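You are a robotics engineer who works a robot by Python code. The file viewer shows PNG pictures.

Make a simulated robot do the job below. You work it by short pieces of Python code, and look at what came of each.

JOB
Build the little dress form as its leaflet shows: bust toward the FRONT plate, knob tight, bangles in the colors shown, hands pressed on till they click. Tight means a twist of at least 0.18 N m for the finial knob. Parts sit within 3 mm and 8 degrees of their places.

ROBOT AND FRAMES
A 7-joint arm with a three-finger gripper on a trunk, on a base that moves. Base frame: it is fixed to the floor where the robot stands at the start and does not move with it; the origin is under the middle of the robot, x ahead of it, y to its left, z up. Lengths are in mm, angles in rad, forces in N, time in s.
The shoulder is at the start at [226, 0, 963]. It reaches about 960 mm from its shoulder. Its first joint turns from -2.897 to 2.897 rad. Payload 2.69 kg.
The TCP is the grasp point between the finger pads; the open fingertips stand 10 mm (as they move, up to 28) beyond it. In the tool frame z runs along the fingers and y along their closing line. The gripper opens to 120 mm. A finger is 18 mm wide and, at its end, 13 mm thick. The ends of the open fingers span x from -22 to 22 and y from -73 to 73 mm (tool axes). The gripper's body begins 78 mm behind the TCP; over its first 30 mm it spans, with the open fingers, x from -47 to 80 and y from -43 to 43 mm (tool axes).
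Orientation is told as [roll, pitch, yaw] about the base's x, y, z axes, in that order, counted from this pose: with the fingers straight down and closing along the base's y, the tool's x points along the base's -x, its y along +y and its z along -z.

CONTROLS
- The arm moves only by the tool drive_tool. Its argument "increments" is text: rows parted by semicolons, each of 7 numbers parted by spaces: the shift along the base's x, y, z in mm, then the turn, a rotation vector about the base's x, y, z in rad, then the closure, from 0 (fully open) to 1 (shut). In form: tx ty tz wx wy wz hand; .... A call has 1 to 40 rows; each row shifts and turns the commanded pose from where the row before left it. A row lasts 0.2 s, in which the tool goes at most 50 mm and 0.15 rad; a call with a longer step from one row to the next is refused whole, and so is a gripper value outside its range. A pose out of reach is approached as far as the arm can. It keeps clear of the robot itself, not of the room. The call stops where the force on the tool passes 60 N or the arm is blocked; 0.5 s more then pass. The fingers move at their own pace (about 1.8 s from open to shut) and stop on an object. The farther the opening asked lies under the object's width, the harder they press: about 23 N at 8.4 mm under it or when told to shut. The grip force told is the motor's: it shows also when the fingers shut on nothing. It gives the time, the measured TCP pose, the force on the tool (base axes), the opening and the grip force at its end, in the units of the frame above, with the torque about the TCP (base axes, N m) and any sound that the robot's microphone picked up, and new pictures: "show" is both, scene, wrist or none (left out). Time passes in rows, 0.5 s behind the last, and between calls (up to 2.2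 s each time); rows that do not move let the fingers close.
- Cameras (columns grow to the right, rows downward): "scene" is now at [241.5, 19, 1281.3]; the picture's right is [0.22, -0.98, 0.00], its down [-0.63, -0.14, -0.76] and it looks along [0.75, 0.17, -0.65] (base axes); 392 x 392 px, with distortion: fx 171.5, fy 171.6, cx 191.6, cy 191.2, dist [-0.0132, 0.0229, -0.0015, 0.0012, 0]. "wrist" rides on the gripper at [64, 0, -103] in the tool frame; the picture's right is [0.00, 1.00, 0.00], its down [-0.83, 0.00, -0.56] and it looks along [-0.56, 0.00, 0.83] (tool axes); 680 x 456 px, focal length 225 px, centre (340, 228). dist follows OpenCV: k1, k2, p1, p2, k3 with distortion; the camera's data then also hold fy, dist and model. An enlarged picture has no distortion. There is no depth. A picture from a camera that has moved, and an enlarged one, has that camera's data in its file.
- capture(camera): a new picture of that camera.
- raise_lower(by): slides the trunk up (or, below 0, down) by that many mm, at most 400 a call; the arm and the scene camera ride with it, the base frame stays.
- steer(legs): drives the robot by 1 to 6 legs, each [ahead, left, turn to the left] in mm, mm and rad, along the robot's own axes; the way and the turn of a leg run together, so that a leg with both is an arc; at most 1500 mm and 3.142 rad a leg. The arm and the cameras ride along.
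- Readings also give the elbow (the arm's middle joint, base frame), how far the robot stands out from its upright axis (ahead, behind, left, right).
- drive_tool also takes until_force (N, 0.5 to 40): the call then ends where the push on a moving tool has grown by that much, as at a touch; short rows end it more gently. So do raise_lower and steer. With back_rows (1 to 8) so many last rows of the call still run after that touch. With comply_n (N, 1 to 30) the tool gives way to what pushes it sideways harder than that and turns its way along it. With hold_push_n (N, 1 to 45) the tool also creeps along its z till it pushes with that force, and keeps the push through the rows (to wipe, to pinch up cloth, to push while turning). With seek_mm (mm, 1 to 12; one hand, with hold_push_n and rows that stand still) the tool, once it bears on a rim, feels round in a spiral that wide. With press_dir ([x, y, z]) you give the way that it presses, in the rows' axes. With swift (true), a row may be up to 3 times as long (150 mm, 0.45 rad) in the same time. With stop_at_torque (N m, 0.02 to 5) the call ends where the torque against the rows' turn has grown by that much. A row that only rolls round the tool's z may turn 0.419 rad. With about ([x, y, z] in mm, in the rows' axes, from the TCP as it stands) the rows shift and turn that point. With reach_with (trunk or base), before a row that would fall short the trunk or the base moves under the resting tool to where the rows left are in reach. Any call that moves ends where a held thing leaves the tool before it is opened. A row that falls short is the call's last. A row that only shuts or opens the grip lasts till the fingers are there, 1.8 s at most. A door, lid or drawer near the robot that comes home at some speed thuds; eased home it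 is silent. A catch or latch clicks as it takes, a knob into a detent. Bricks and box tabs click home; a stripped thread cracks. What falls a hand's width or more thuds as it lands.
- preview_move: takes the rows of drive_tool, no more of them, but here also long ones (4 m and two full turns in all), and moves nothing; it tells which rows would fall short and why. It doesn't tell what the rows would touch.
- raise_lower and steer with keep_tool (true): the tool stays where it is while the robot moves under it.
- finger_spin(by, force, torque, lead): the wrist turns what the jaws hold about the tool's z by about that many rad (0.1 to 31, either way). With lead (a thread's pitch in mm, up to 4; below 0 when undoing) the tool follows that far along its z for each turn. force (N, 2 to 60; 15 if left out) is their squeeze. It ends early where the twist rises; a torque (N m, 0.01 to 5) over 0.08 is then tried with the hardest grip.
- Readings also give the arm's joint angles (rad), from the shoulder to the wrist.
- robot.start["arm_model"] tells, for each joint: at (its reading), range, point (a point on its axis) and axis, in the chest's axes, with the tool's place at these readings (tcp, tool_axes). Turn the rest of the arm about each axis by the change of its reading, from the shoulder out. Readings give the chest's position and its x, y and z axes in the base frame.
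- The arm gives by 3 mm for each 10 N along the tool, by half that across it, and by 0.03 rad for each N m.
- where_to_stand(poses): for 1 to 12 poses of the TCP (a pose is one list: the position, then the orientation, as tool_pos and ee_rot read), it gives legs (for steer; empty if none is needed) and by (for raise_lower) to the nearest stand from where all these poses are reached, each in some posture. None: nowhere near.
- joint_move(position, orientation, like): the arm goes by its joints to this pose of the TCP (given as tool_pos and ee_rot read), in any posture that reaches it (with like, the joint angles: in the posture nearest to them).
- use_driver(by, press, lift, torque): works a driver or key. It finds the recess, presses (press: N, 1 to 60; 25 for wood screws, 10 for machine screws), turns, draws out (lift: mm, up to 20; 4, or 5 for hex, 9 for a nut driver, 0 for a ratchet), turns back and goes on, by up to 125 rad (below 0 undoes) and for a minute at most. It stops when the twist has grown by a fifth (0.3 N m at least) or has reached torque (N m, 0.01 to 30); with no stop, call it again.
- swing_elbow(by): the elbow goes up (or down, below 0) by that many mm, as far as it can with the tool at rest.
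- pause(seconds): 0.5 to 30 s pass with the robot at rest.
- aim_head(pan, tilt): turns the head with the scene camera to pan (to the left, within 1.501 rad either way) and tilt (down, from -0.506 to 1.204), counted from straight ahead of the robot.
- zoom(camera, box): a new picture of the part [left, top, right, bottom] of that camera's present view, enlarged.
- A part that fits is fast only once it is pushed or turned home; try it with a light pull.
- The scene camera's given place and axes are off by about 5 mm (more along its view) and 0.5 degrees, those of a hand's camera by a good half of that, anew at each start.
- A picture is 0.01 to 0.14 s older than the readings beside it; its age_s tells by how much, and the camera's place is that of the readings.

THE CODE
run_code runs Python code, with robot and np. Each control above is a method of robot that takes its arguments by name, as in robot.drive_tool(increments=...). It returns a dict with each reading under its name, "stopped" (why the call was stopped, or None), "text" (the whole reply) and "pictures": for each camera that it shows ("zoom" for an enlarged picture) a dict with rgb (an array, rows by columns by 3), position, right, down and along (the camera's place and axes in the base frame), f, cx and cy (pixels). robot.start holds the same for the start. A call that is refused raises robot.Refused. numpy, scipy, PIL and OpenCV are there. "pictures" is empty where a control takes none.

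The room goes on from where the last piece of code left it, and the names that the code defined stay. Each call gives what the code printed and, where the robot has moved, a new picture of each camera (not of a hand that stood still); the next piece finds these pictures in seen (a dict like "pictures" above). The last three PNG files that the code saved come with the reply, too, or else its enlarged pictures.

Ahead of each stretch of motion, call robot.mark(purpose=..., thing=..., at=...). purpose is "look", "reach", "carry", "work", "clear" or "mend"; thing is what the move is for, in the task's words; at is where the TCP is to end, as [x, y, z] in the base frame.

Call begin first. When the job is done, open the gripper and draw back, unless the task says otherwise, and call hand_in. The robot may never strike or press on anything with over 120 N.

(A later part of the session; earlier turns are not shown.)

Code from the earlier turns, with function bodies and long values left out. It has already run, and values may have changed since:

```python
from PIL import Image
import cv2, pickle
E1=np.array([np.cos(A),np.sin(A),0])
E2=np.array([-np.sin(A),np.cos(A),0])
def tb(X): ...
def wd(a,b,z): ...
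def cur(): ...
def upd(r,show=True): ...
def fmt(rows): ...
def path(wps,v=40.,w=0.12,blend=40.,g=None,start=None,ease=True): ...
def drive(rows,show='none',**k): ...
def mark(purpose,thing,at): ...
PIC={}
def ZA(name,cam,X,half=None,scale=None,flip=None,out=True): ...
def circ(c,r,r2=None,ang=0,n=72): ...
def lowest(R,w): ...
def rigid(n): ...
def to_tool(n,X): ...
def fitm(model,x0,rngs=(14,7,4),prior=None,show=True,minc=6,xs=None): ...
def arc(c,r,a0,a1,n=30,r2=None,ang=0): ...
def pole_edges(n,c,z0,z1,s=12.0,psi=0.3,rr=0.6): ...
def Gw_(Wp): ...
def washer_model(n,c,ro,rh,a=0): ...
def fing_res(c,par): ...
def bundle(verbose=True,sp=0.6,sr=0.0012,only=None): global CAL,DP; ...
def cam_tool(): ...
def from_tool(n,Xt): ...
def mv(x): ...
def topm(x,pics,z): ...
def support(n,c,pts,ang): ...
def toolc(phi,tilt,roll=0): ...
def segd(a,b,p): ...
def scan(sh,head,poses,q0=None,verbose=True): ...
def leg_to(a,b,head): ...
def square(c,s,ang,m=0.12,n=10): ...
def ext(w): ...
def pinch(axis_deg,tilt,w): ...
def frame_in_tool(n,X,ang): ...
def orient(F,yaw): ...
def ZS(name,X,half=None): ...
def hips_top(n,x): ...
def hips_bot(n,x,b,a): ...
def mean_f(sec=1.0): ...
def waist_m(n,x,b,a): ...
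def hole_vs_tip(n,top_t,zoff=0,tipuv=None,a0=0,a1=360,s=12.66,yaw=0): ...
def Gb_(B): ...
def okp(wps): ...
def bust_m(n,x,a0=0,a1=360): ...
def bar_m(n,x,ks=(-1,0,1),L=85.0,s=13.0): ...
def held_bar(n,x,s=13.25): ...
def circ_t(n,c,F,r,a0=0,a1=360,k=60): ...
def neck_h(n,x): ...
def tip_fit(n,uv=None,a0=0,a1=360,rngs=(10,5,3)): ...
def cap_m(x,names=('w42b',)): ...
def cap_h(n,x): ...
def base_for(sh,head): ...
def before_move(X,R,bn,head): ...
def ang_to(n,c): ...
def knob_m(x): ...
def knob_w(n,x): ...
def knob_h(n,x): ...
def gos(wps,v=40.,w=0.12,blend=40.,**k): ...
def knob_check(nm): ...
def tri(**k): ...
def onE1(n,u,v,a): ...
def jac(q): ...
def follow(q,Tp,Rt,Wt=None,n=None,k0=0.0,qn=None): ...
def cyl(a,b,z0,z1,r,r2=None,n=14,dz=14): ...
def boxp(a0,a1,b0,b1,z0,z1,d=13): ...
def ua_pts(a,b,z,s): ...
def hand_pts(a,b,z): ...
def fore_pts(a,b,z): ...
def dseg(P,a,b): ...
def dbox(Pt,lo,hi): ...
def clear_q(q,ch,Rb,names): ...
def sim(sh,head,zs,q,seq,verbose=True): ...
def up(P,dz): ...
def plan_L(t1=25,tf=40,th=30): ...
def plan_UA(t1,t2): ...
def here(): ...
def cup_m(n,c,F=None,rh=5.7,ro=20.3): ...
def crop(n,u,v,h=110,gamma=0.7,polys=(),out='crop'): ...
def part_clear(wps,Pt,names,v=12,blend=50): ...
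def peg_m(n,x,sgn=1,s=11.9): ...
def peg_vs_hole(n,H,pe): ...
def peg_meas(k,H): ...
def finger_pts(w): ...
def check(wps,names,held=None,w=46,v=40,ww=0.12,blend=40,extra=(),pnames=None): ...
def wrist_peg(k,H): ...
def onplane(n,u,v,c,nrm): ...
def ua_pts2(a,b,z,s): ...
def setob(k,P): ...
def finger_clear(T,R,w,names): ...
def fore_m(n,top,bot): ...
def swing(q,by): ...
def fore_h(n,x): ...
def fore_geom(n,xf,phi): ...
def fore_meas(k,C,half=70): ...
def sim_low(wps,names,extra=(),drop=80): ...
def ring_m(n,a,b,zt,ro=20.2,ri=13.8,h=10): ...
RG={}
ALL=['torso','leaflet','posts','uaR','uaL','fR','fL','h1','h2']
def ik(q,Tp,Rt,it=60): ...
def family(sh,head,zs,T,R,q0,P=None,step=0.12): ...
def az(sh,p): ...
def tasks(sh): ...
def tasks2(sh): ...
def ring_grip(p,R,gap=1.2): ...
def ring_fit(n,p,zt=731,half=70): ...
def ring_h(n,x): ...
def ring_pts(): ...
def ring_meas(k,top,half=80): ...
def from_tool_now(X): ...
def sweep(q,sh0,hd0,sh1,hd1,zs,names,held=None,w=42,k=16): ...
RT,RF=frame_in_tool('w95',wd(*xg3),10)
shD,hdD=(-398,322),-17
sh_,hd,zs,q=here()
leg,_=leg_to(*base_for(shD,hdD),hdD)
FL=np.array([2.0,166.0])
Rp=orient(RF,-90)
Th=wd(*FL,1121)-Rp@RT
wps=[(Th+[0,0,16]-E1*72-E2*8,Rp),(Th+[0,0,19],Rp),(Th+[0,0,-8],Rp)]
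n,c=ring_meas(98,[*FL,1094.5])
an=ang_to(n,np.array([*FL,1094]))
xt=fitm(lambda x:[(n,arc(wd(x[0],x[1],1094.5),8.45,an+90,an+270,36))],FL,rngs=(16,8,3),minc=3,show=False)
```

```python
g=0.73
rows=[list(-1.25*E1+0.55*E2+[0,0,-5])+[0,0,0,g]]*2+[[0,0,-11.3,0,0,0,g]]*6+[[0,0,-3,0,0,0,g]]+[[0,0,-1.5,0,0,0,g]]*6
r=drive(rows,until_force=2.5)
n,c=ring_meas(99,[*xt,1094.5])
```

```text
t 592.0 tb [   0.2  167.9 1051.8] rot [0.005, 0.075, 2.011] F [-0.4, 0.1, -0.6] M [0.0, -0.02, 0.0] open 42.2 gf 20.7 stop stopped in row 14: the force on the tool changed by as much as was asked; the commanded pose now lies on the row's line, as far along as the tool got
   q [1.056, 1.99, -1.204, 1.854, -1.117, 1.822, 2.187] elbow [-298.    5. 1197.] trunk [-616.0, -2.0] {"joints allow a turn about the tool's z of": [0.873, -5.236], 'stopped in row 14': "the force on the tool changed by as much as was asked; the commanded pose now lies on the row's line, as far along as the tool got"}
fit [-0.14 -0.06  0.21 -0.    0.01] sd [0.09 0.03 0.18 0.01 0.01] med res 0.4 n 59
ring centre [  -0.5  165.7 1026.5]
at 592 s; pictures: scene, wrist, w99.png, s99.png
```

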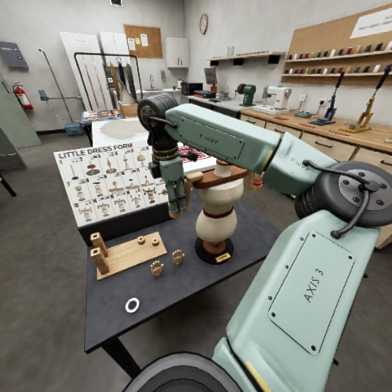

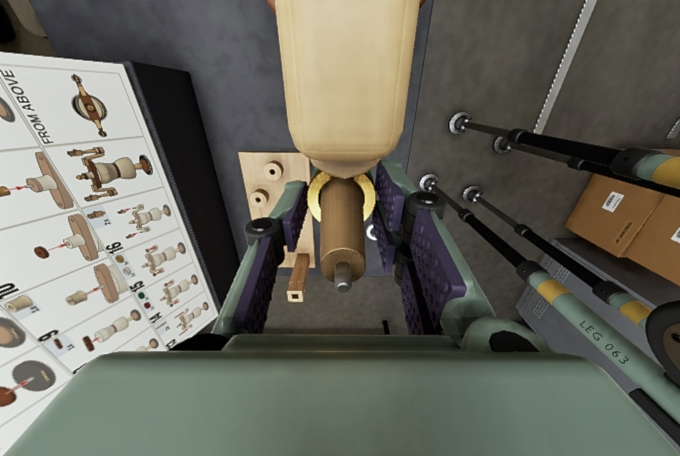

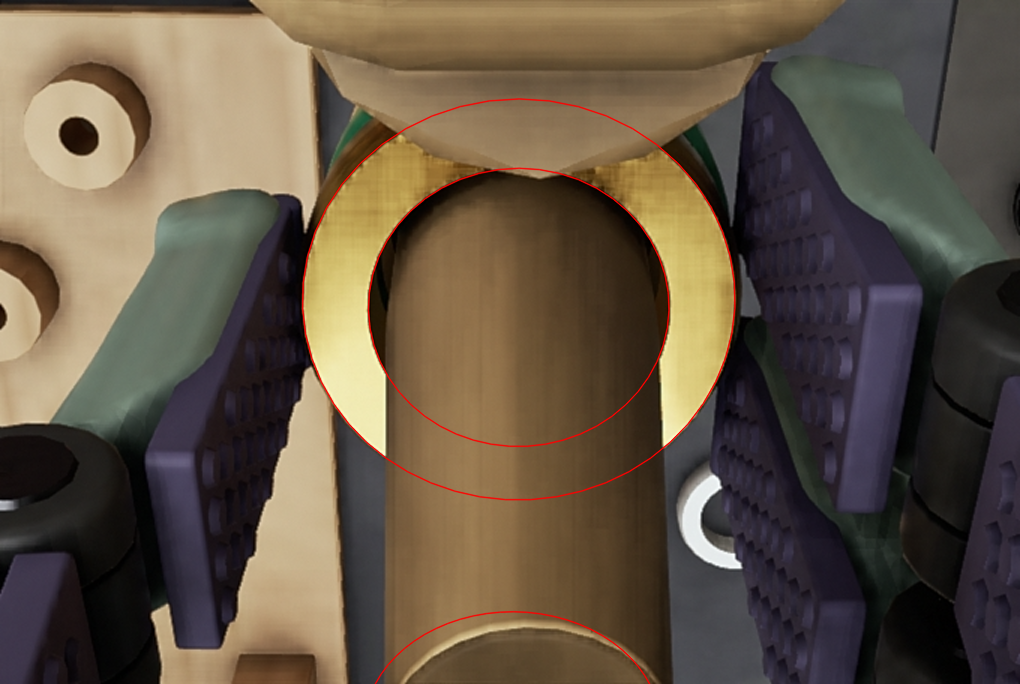

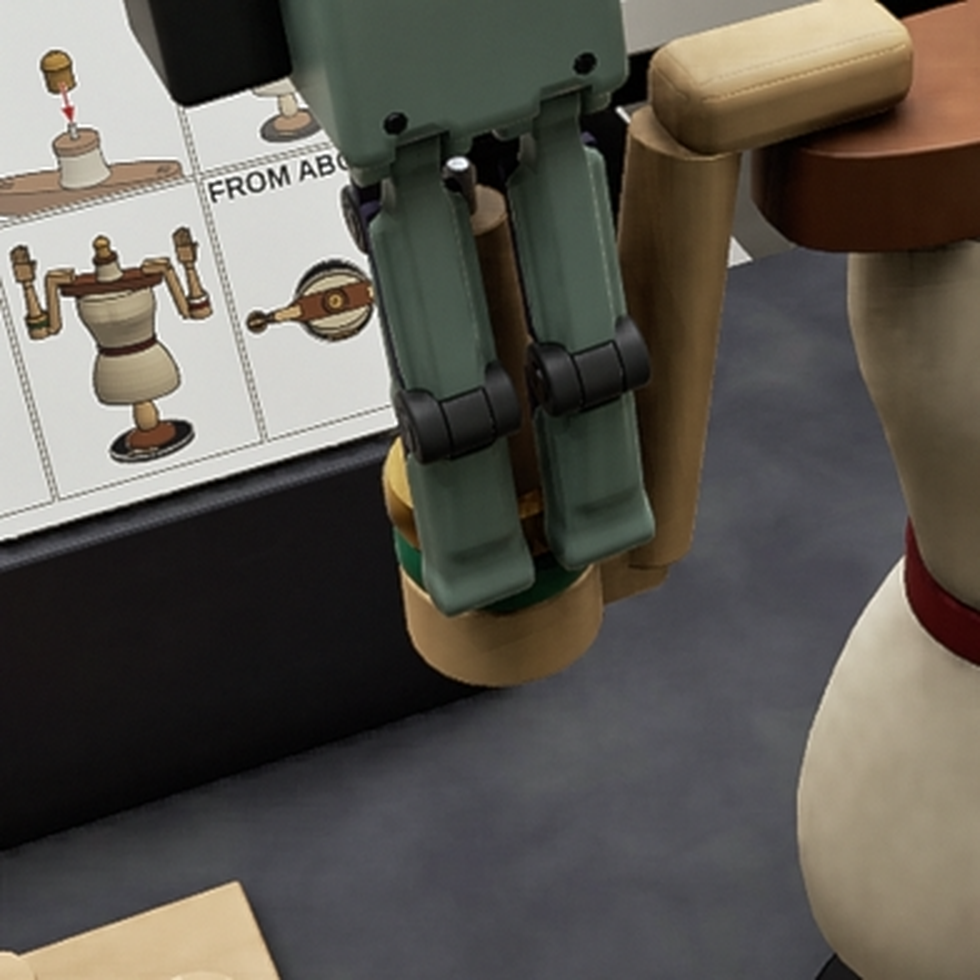

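```python
sh_,hd,zs,q=here(); T,R=cur()
for ph in (-65,-40,-15):
    Rg=toolc(ph,4); Tg=ring_grip(RG['white'],Rg,1.8)
    wps=[(T+[0,0,8]+E2*10,None,0.5),(T+E2*85+[0,0,6],None,0.5),(wd(-62,360,900),Rg,0.5),(Tg+[0,0,38],Rg,0.5)]
    check(wps,ALL,w=60,v=38,blend=30,extra=[(Tg,Rg)])
    sim_low(wps,ALL,extra=[(Tg,Rg)],drop=50)
```

```text
path      err    0 arm   34 upper/torso   hand   31 body/fL       [ 0.64  1.75 -1.83  2.41 -1.67  1.32  2.6 ] elbow [-161.   45. 1096.]
  fingers [17, 17, 19, 22, 27, 35, 44, 51, 57, 63, 69, 75, 82, 88, 95, 103, 109, 117, 124, 127, 121, 116, 112, 107, 102, 97, 93, 90, 87, 86, 87, 89, 91, 92, 92, 93]
  every row is in reach
  elbow 50 lower: [(89, 'fore/uaL'), (90, 'fore/uaL'), (56, 'upper/torso'), (38, 'upper/torso'), (35, 'upper/torso')]
  path      err    0 arm   38 upper/torso   hand   31 body/fL       [ 0.68  1.67 -1.79  2.43 -1.73  1.39  2.16] elbow [-170.   33. 1067.]
  fingers [17, 17, 19, 22, 27, 35, 44, 51, 56, 60, 63, 67, 72, 76, 80, 85, 90, 95, 99, 104, 108, 112, 115, 120, 116, 111, 106, 101, 96, 91, 86, 81, 76, 73, 71, 71, 74, 75, 77, 78, 79]
  every row is in reach
  elbow 50 lower: [(89, 'fore/uaL'), (90, 'fore/uaL'), (47, 'upper/torso'), (45, 'upper/torso'), (45, 'upper/torso')]
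  path      err    0 arm   49 upper/torso   hand   31 body/fL       [ 0.73  1.58 -1.76  2.44 -1.78  1.45  1.7 ] elbow [-182.   22. 1037.]
  fingers [17, 17, 19, 22, 27, 35, 44, 50, 55, 58, 59, 61, 63, 65, 67, 70, 72, 75, 78, 81, 83, 85, 88, 90, 91, 93, 95, 97, 100, 102, 104, 107, 110, 110, 106, 102, 98, 94, 91, 86, 81, 75, 69, 63, 58, 56, 55, 58, 59, 61, 62, 63]
  every row is in reach
  elbow 50 lower: [(89, 'fore/uaL'), (90, 'fore/uaL'), (45, 'upper/torso'), (49, 'upper/torso'), (58, 'upper/torso')]
at 592 s; pictures: scene, wrist
```

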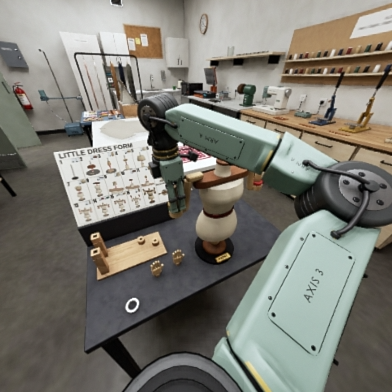

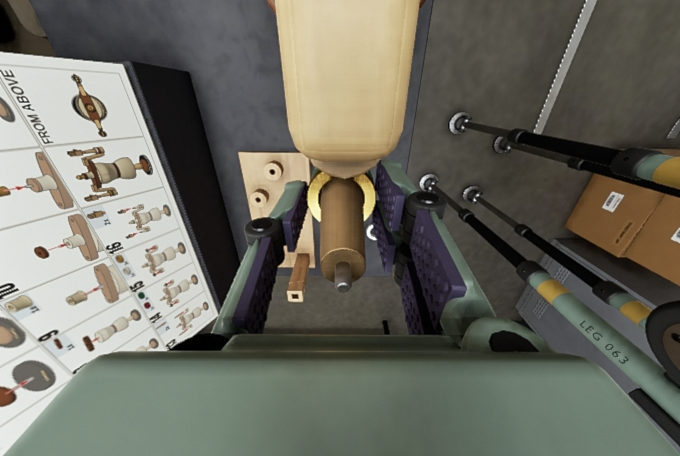

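```python
Rg=toolc(-52,4); Tg=ring_grip(RG['white'],Rg,1.8)
wps=[(T+[0,0,8]+E2*10,None,0.5),(T+E2*85+[0,0,6],None,0.5),(wd(-62,360,900),Rg,0.5),(Tg+[0,0,38],Rg,0.5)]
mark('clear','gold bangle',wps[1][0])
r=drive([[0,0,0,0,0,0,0.5]]); assert r['opening']>55
mark('reach','white bangle',Tg)
r=gos(wps,v=36,blend=30)
xg=ring_fit('w100',RG['white'])
sh_,hd,zs,q=here(); sim(sh_,hd,zs,q,[('grip',[(Tg,Rg)],ALL)])
ZA('w100h','wrist',wd(-5,213,765),130,flip=False,out=True)
```

```text
t 592.8 tb [   1.9  166.5 1053.8] rot [0.004, 0.078, 2.011] F [-0.2, -0.1, -0.7] M [-0.01, 0.01, -0.04] open 60.5 gf 0.1 stop None
   q [1.056, 1.991, -1.203, 1.85, -1.115, 1.824, 2.185] elbow [-294.    4. 1194.] trunk [-616.0, -2.0] {'mean force': [-0.19, 0.26, -0.1], "joints allow a turn about the tool's z of": [0.873, -5.236]}
t 596.0 tb [-80.7 367.9 788.8] rot [-0.001, 0.066, 2.667] F [0.5, 0.2, 0.5] M [0.01, -0.03, -0.02] open 60.5 gf 0.1 stop None
   q [0.689, 1.752, -1.695, 2.429, -1.592, 1.398, 2.353] elbow [-173.   37. 1102.] trunk [-616.0, -2.0] {"joints allow a turn about the tool's z of": [0.524, -5.236]}
fit [-79.89 364.67 731.47] sd [0.04 0.05 0.14] med res 0.6 n 102
  grip      err    0 arm   35 upper/torso   hand   52 cam/h1        [ 0.66  1.71 -1.81  2.42 -1.71  1.36  2.37] elbow [-166.   38. 1079.]
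at 596 s; pictures: scene, wrist, w100.png, w100h.png
```

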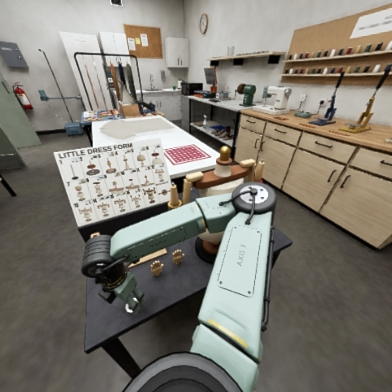

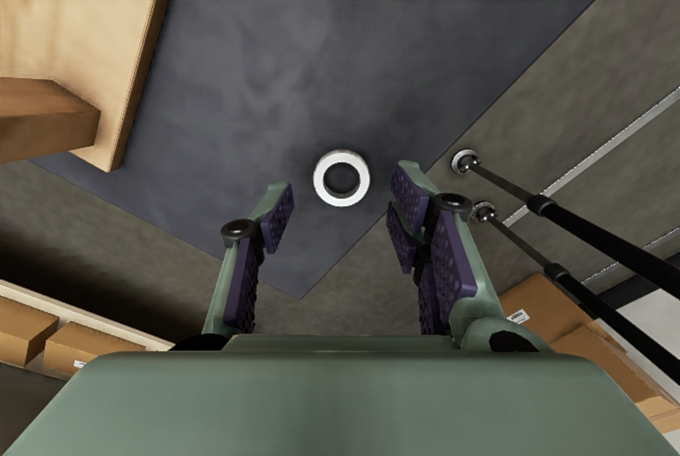

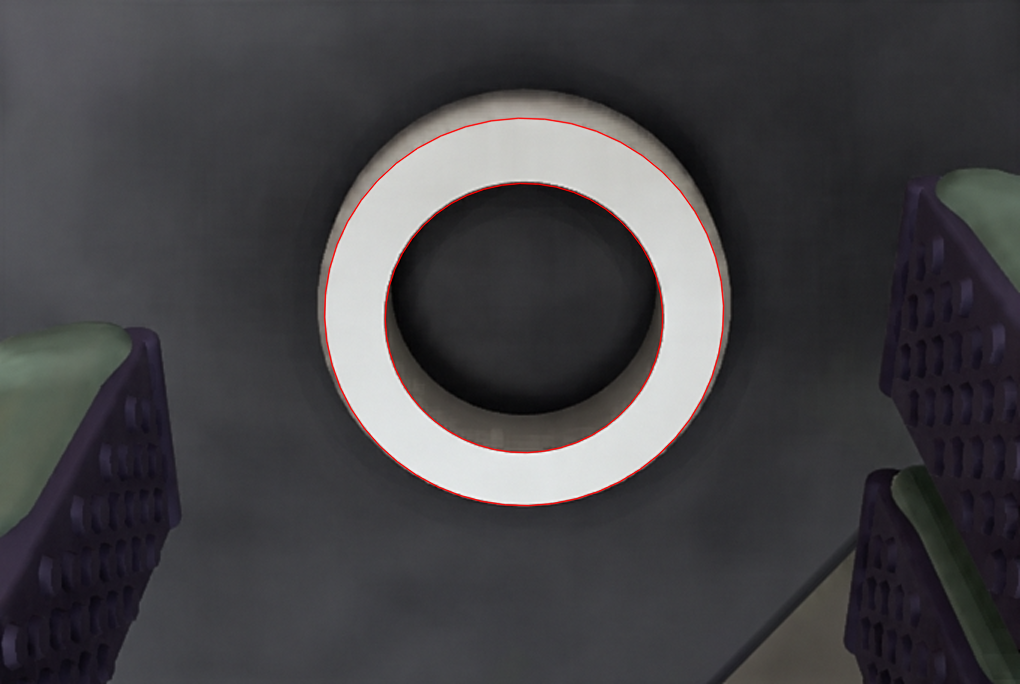

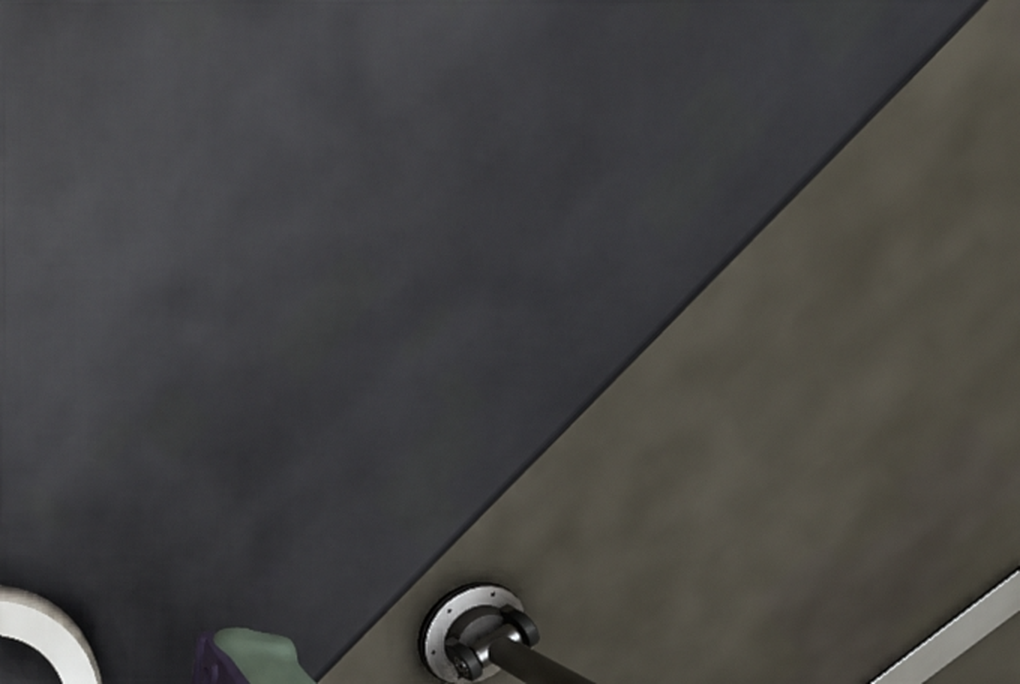

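```python
Tg=ring_grip(xg[:2],Rg,2.2)
r=gos([(Tg,Rg,0.5)],v=14,until_force=3)
xg2=ring_fit('w101',xg[:2],half=90); o=to_tool('w101',wd(*xg2)); print(o, 'tip',cur()[0][2]+lowest(cur()[1],42))
if abs(o[0])<2.6 and abs(o[1])<3 and o[2]<21:
    r=drive([[0,0,0,0,0,0,0.73]])
    xg3=ring_fit('w102',xg2[:2],half=90)
    RT,RF=frame_in_tool('w102',wd(*xg3),-52); print(RT,RF)
```

```text
t 598.5 tb [-81.6 365.2 749.2] rot [-0.001, 0.066, 2.667] F [0.2, -0.5, -0.1] M [0.02, 0.02, 0.03] open 60.5 gf 0.0 stop stopped in row 5: the force on the tool changed by as much as was asked; the commanded pose now lies on the row's line, as far along as the tool got
   q [0.672, 1.707, -1.806, 2.419, -1.707, 1.358, 2.37] elbow [-169.   38. 1078.] trunk [-615.0, -2.0] {"joints allow a turn about the tool's z of": [0.698, -5.411], 'stopped in row 5': "the force on the tool changed by as much as was asked; the commanded pose now lies on the row's line, as far along as the tool got"}
fit [-79.51 364.57 730.96] sd [0.04 0.05 0.12] med res 0.6 n 102
[-1.309 -1.275 18.642] tip 720.7887214377087
t 599.2 tb [-80.8 366.5 750.7] rot [-0.001, 0.066, 2.667] F [-0.5, -0.3, 0.3] M [-0.01, 0.0, 0.0] open 42.3 gf 20.6 stop None
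   q [0.67, 1.709, -1.803, 2.417, -1.703, 1.36, 2.372] elbow [-166.   36. 1078.] trunk [-615.0, -2.0] {'mean force': [-0.18, -0.04, 0.13], "joints allow a turn about the tool's z of": [0.698, -5.411]}
fit [-80.41 365.29 730.92] sd [0.05 0.06 0.14] med res 0.65 n 102
[-0.917  0.498 19.63 ] [[ 0.998 -0.002  0.065]
 [-0.002 -1.    -0.001]
 [ 0.065  0.001 -0.998]]
at 599 s; pictures: scene, wrist, w101.png, w102.png
```

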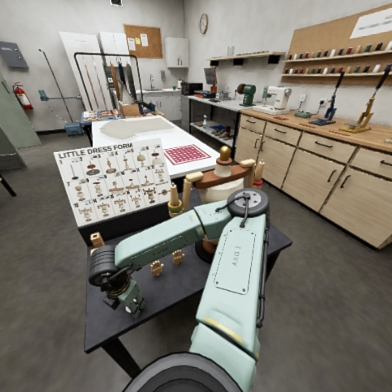

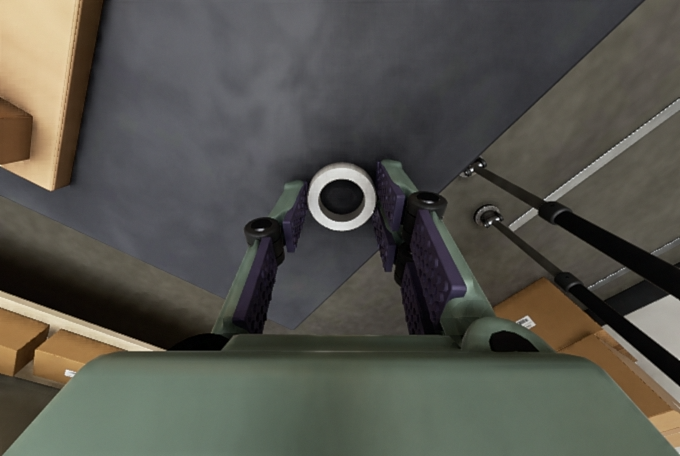

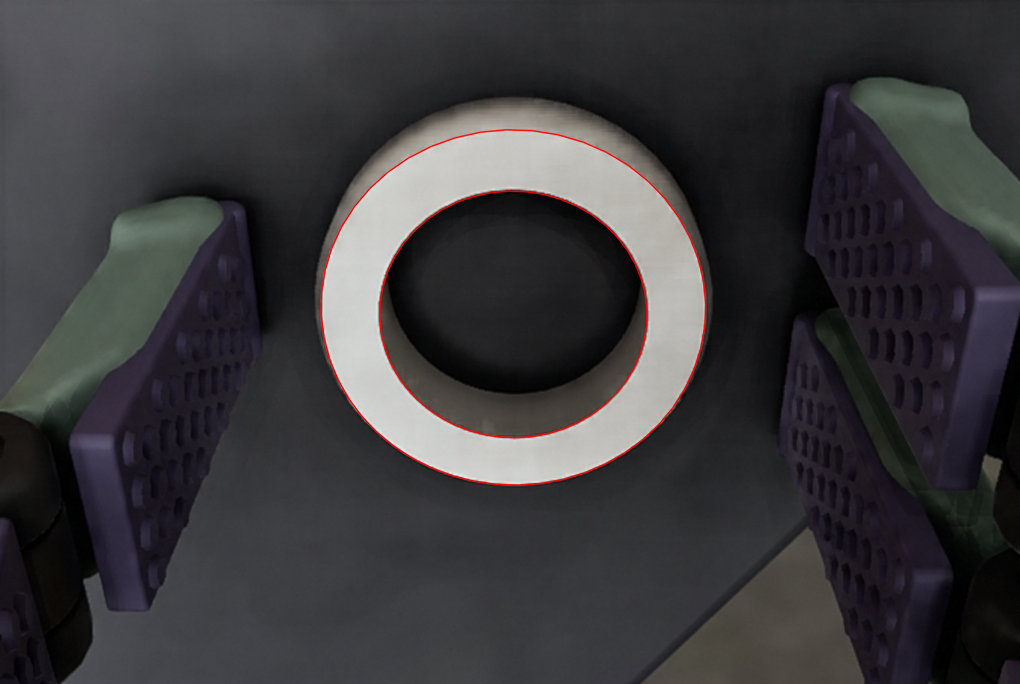

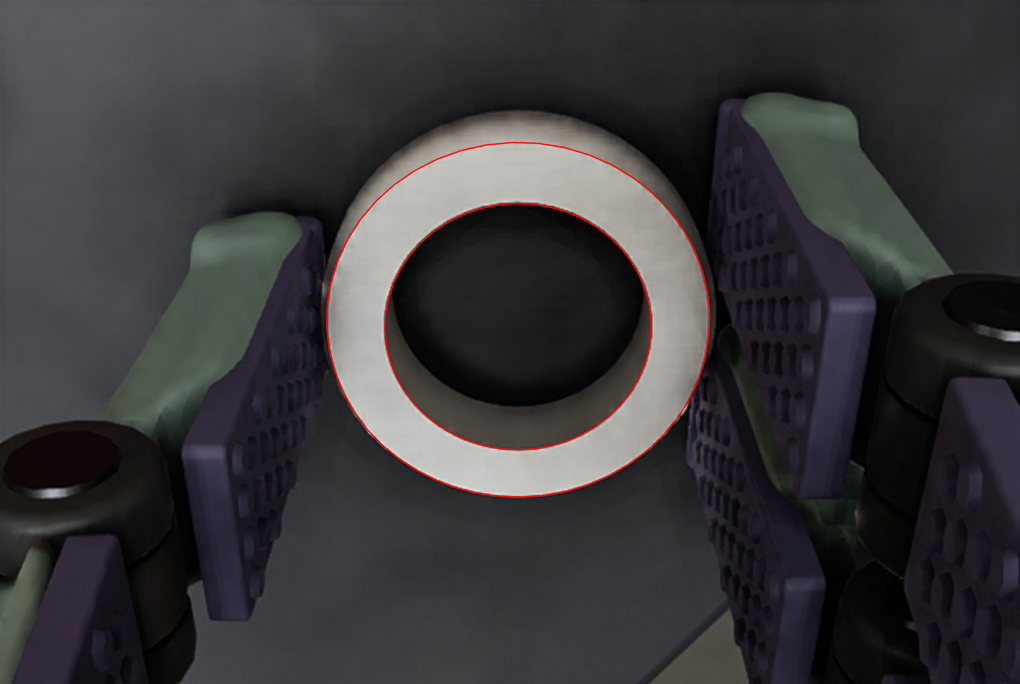

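```python
FR=np.array([3.2,-168.0]); Rp=orient(RF,-85); Th=wd(*FR,1121)-Rp@RT; T,R=cur(); sh_,hd,zs,q=here()
wps=[(T+[0,0,90],None),(wd(-125,215,1010),toolc(-60,4)),(wd(-130,-60,1120),Rp),(Th+[0,0,16]-E1*70+E2*4,Rp),(Th+[0,0,19],Rp),(Th+[0,0,-8],Rp)]
check(wps,ALL,held=ring_pts(),w=42,v=36,blend=50,extra=[(Th-[0,0,91],Rp)])
qq,_=sim(sh_,hd,zs,q,[('w%d'%i,[(w_[0],w_[1] if w_[1] is not None else R)],ALL) for i,w_ in enumerate(wps)]+[('seat',[(Th-[0,0,91],Rp)],ALL)])
sim_low(wps,ALL,extra=[(Th-[0,0,91],Rp)],drop=60)
print(robot.preview_move(increments=fmt(path(wps+[(Th-[0,0,91],Rp)],40,0.12,50)))['text'])
```

```text
path      err    0 arm   43 upper/torso   hand   12 body/uaR      [ 1.12  1.95 -1.46  1.03 -1.35  1.82  1.15] elbow [-313.  -12. 1175.]
  fingers [84, 84, 84, 84, 84, 84, 83, 82, 82, 83, 85, 87, 88, 89, 91, 95, 101, 107, 115, 123, 120, 114, 108, 103, 99, 94, 90, 86, 81, 78, 75, 73, 72, 73, 75, 72, 68, 66, 62, 56, 50, 43, 39, 36, 32, 33, 31, 32, 33, 36, 36, 39, 41, 44, 49, 51, 52, 48, 44, 43, 40, 35, 31, 29, 27, 24, 25, 24, 27, 26, 19, 15, 13]
  held [84, 84, 84, 84, 84, 83, 82, 80, 79, 78, 78, 79, 81, 84, 89, 95, 102, 109, 117, 126, 126, 119, 112, 106, 102, 98, 94, 92, 90, 88, 87, 86, 87, 88, 90, 88, 81, 76, 70, 64, 59, 55, 52, 49, 47, 47, 45, 45, 47, 47, 49, 51, 54, 55, 58, 61, 63, 59, 56, 54, 53, 49, 44, 39, 34, 26, 21, 21, 21, 18, 11, 10, 7]
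  would fall short: row 20, 21, 22 (row 20: the arm would meet the robot's body; short by 17.0 mm and 0.0 rad; another posture of the arm reaches the last pose; with reach_with the robot looks for a place from which the rows are in reach)
  w0        err    0 arm   43 upper/torso   hand   74 cam/h1        [ 0.72  1.82 -1.54  2.43 -1.43  1.45  2.32] elbow [-186.   33. 1127.]
  w1        err    0 arm   80 fore/fL       hand   52 cam/fL        [ 1.27  1.85 -0.99  2.34 -1.02  1.79  1.95] elbow [-370.  -29. 1156.]
  w2        err    0 arm  125 fore/torso    hand   60 cam/uaL       [ 1.52  1.95 -1.07  1.62 -1.19  2.01  1.46] elbow [-450.  -14. 1187.]
  w3        err    0 arm  156 fore/torso    hand   77 body/torso    [ 1.22  2.07 -1.32  0.98 -1.32  2.01  1.07] elbow [-348.    3. 1219.]
  w4        err    0 arm  116 fore/torso    hand  114 box/torso     [ 0.9   2.1  -1.49  0.59 -1.38  2.01  0.93] elbow [-254.   36. 1222.]
  w5        err    0 arm  112 fore/torso    hand   93 body/uaR      [ 0.98  2.06 -1.46  0.75 -1.35  1.96  1.01] elbow [-276.   19. 1211.]
  seat      err    0 arm   84 fore/torso    hand   12 body/uaR      [ 1.12  1.95 -1.46  1.03 -1.35  1.82  1.15] elbow [-313.  -12. 1175.]
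  elbow 60 lower: [(43, 'upper/torso'), (68, 'upper/torso'), (126, 'fore/torso'), (159, 'fore/torso'), (116, 'fore/torso'), (108, 'fore/torso'), (78, 'fore/torso')]
would fall short: row 18, 19, 20 (row 18: the arm would meet the robot's body; short by 9.0 mm and 0.0 rad; another posture of the arm reaches the last pose; with reach_with the robot looks for a place from which the rows are in reach)
at 599 s; pictures: scene, wrist
```

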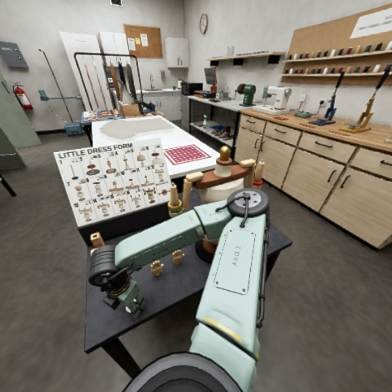

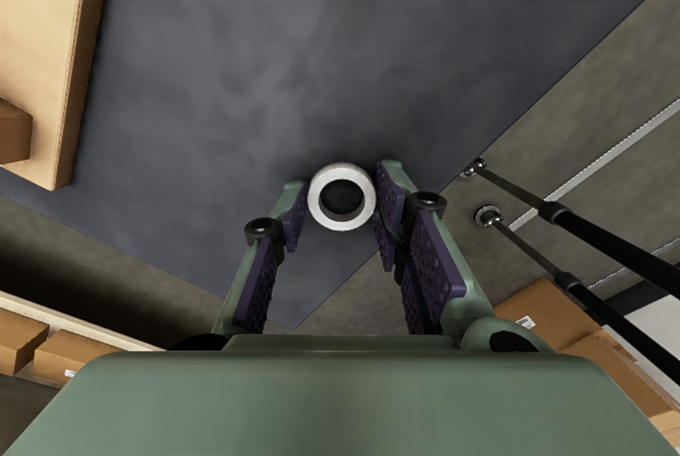

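```python
def trial(wps,v=36,blend=50):
    rows=path(wps,v,0.12,blend); t=robot.preview_move(increments=fmt(rows))['text']
    P=np.cumsum(np.array(rows)[:,:3],0)+cur()[0]
    import re
    m=re.search(r'row (\d+)',t); 
    print(len(rows),t[:130], tb(P[int(m.group(1))-1]).round(0) if m else '')
    print('   fingers min %.0f'%part_clear(wps[:-1],finger_pts(42),ALL,blend=blend).min(), end=' ')
    Rr=cur()[1]; PP=[]
    for w_ in wps: Rr=Rr if w_[1] is None else w_[1]; PP.append((w_[0],Rr))
    sim(sh_,hd,zs,q,[('',PP,ALL)])
end=[(Th+[0,0,19],Rp),(Th+[0,0,-8],Rp)]
trial([(T+[0,0,90],None),(wd(-112,215,1030),toolc(-60,4)),(wd(-108,-40,1130),Rp),(Th+[0,0,16]-E1*66+E2*8,Rp)]+end)
trial([(T+[0,0,90],None),(wd(-125,215,1010),toolc(-60,8)),(wd(-125,-80,1110),toolc(-70,14)),(Th+[0,0,16]-E1*66+E2*4,toolc(-80,8))]+end)
trial([(T+[0,0,90],None),(wd(-125,215,1010),toolc(-50,8)),(wd(-125,-100,1090),toolc(-50,10)),(Th+[0,0,14]-E1*66+E2*0,toolc(-75,6))]+end)
trial([(T+[0,0,90],None),(wd(-110,240,1060),toolc(-60,4)),(wd(-90,120,1145),toolc(-70,4)),(wd(-88,-60,1155),Rp),(Th+[0,0,17]-E1*50+E2*14,Rp)]+end)
```

```text
26 would fall short: row 19, 20, 21 (row 19: the arm would meet the robot's body; short by 10.0 mm and 0.0 rad; another posture of th [ -99.  -59. 1133.]
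   fingers min 15             err    0 arm   43 upper/torso   hand   42 cam/fL        [ 0.98  2.06 -1.46  0.75 -1.35  1.96  1.01] elbow [-276.   19. 1211.]
26 every row is in reach 
   fingers min 24             err    0 arm   43 upper/torso   hand   57 cam/fL        [ 0.98  2.06 -1.46  0.75 -1.35  1.96  1.01] elbow [-276.   19. 1211.]
27 every row is in reach 
   fingers min 23             err    0 arm   43 upper/torso   hand   46 cam/torso     [ 0.98  2.06 -1.46  0.75 -1.35  1.96  1.01] elbow [-276.   19. 1211.]
26 would fall short: row 16, 17, 18, 19, 20, 21 (row 16: the arm would meet the robot's body; short by 16.0 mm and 0.017 rad; another [ -90.   75. 1147.]
   fingers min 17             err    0 arm   43 upper/torso   hand   57 body/torso    [ 0.98  2.06 -1.46  0.75 -1.35  1.96  1.01] elbow [-276.   19. 1211.]
at 599 s; pictures: scene, wrist
```

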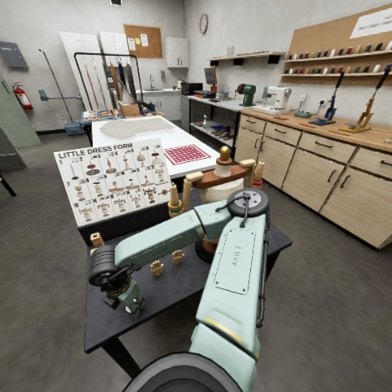

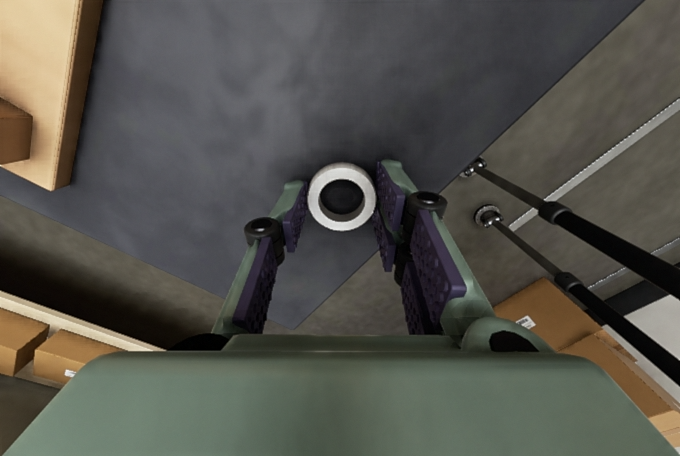

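```python
wps=[(T+[0,0,90],None),(wd(-132,215,1010),toolc(-60,8)),(wd(-133,-80,1108),toolc(-68,15)),(Th+[0,0,16]-E1*68+E2*2,toolc(-80,8))]+end
trial(wps); print(part_clear(wps,finger_pts(42),ALL,blend=50).round(0).astype(int).tolist())
print(robot.preview_move(increments=fmt(path(wps+[(Th-[0,0,91],Rp)],36,0.12,50)))['text'])
mark('carry','white bangle',Th-[0,0,91])
r=gos(wps,v=34,blend=50)
n,c=ring_meas(103,[*FR,1094.5])
an=ang_to(n,np.array([*FR,1094]))
xt=fitm(lambda x:[(n,arc(wd(x[0],x[1],1094.5),8.45,an+90,an+270,36))],FR,rngs=(20,8,3),minc=3,show=False)
```

```text
26 every row is in reach 
   fingers min 24             err    0 arm   43 upper/torso   hand   63 cam/fL        [ 0.98  2.06 -1.46  0.75 -1.35  1.96  1.01] elbow [-276.   19. 1211.]
[84, 84, 84, 84, 84, 84, 83, 82, 82, 83, 86, 88, 88, 89, 92, 97, 103, 109, 117, 125, 123, 117, 113, 108, 104, 98, 93, 89, 85, 82, 80, 78, 78, 79, 81, 80, 76, 71, 63, 57, 51, 45, 41, 37, 35, 34, 32, 35, 35, 38, 41, 44, 45, 47, 51, 53, 54, 50, 47, 44, 43, 37, 32, 30, 27, 25, 24, 24, 27, 26, 19, 15, 13]
every row is in reach
t 605.2 tb [   4.8 -169.3 1132.2] rot [0.0, 0.068, 2.09] F [0.5, 0.5, 0.4] M [0.02, 0.0, 0.02] open 42.3 gf 21.0 stop None
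   q [0.979, 2.047, -1.436, 0.738, -1.389, 1.969, 1.012] elbow [-275.   15. 1209.] trunk [-615.0, -2.0] {"joints allow a turn about the tool's z of": [1.92, -4.014]}
fit [-0.05 -0.02  0.18 -0.   -0.  ] sd [0.09 0.03 0.19 0.01 0.01] med res 0.63 n 101
ring centre [   4.1 -169.1 1108.1]
fit [   3.76 -166.82] sd [0.03 0.04] med res 0.21 n 33
at 605 s; pictures: scene, wrist, w103.png, s103.png
```

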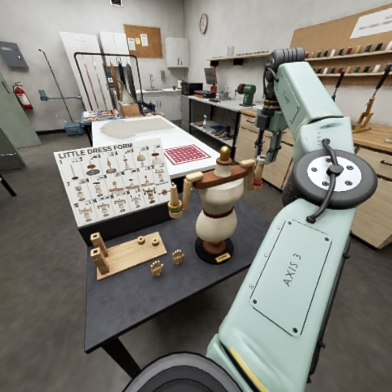

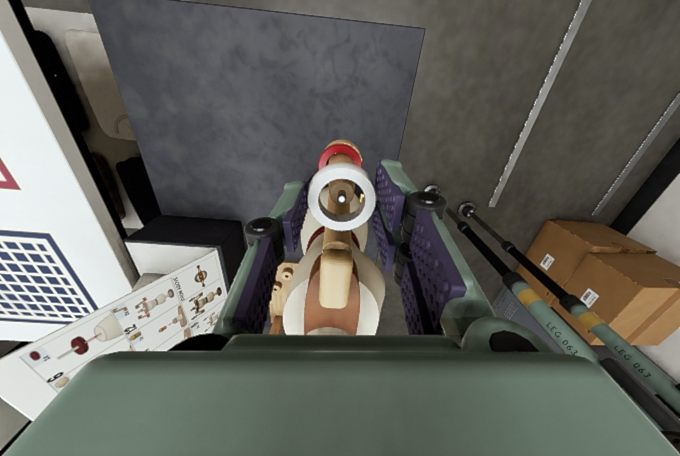

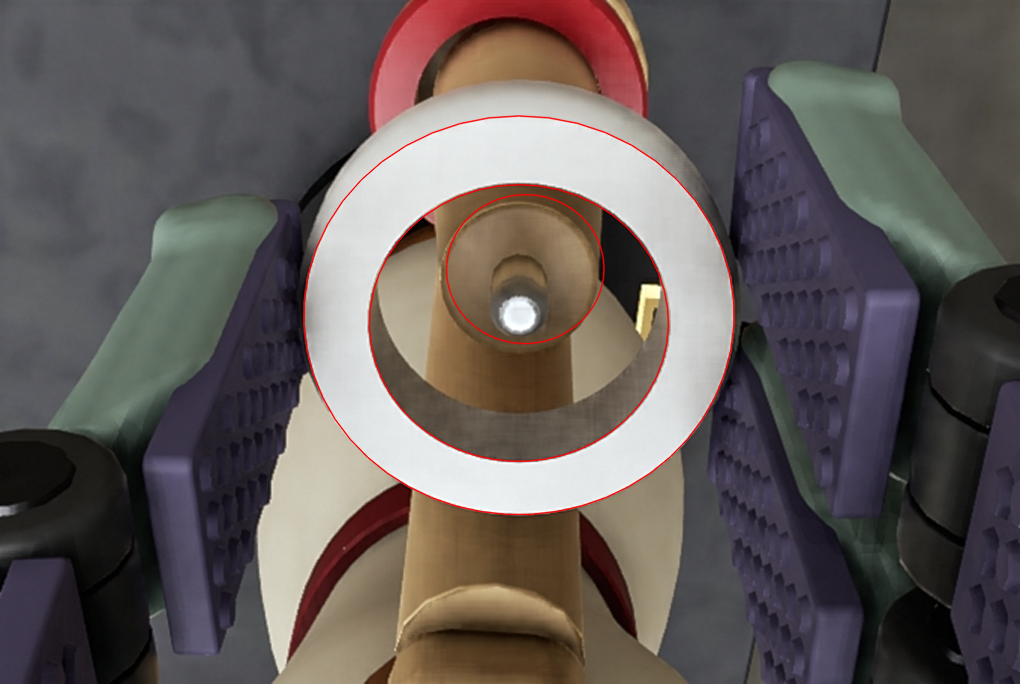

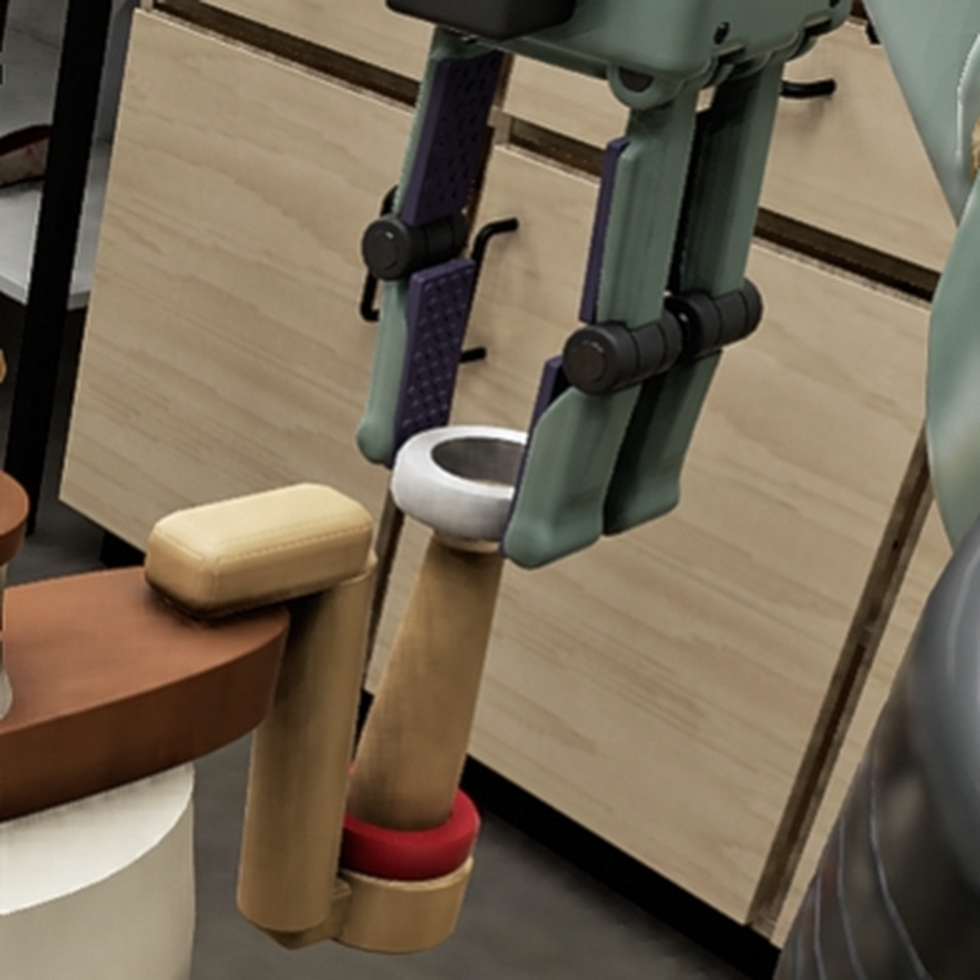

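```python
g=0.73
rows=[list(-0.1*E1+0.8*E2+[0,0,-5])+[0,0,0,g]]*2+[[0,0,-10.7,0,0,0,g]]*6+[[0,0,-3,0,0,0,g]]+[[0,0,-1.5,0,0,0,g]]*6
r=drive(rows,until_force=2.5)
n,c=ring_meas(104,[*xt,1094.5])
```

```text
t 610.1 tb [   2.5 -166.7 1052. ] rot [0.0, 0.065, 2.094] F [-0.5, -0.6, -0.2] M [0.01, -0.01, 0.02] open 42.3 gf 20.4 stop stopped in row 15: the force on the tool changed by as much as was asked; the commanded pose now lies on the row's line, as far along as the tool got
   q [1.117, 1.937, -1.431, 1.035, -1.379, 1.843, 1.155] elbow [-314.  -11. 1174.] trunk [-616.0, -3.0] {"joints allow a turn about the tool's z of": [1.92, -4.014], 'stopped in row 15': "the force on the tool changed by as much as was asked; the commanded pose now lies on the row's line, as far along as the tool got"}
fit [ 0.18 -0.02  0.4  -0.01 -0.04] sd [0.1  0.03 0.2  0.01 0.01] med res 0.65 n 65
ring centre [   2.7 -166.5 1026.7]
at 610 s; pictures: scene, wrist, w104.png, s104.png
```

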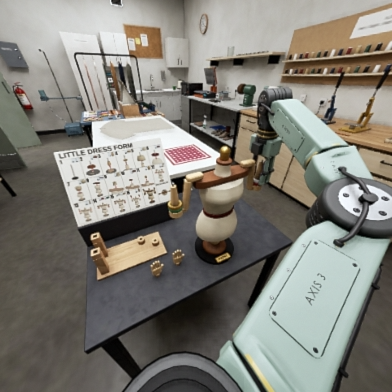

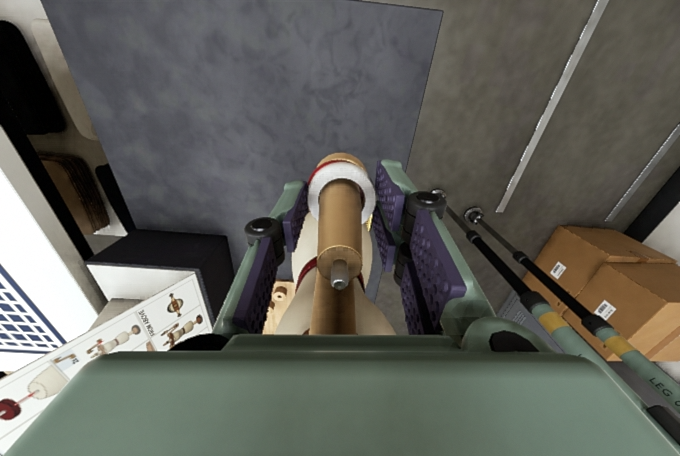

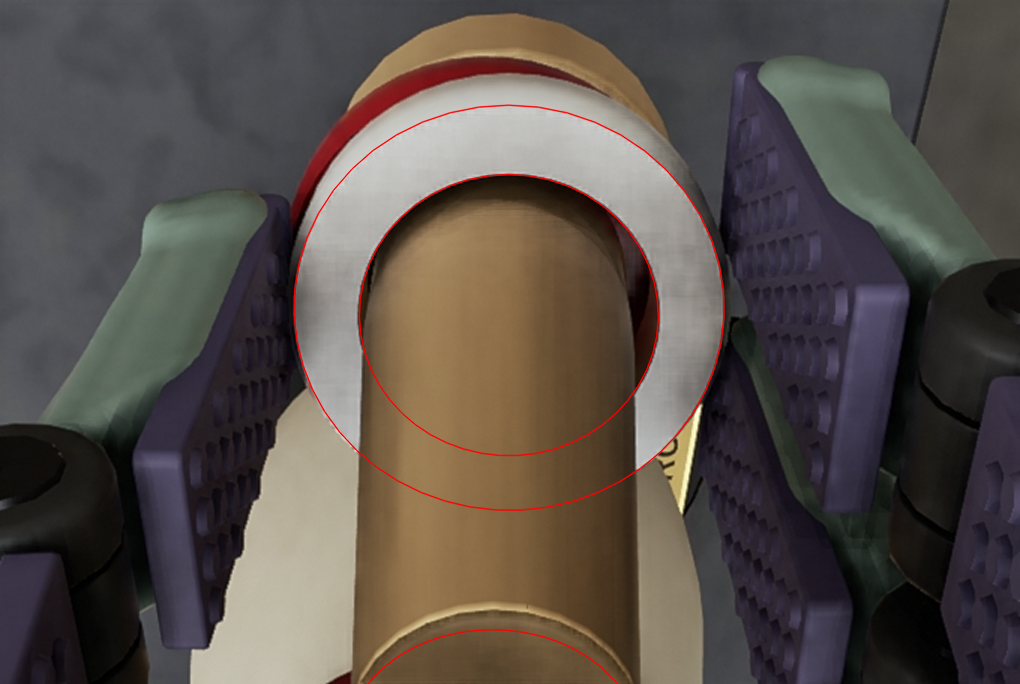

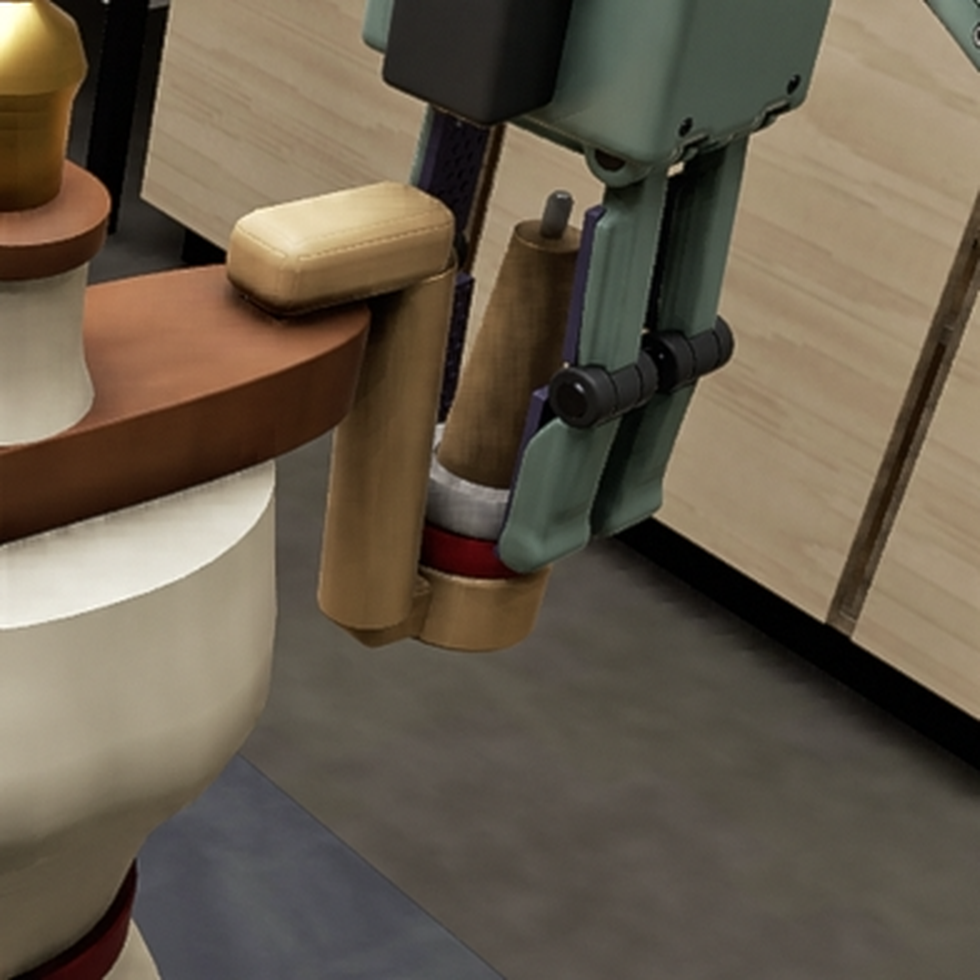

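```python
ZS('s105',wd(-5,213,760),25)
ZS('s105l',wd(270,200,850),33)
Image.fromarray(cv2.resize(PIC['w87h']['rgb'],None,fx=1.5,fy=1.5,interpolation=cv2.INTER_CUBIC)).save('w87h.png')
```

```text
at 610 s; pictures: s105.png, s105l.png, w87h.png
```

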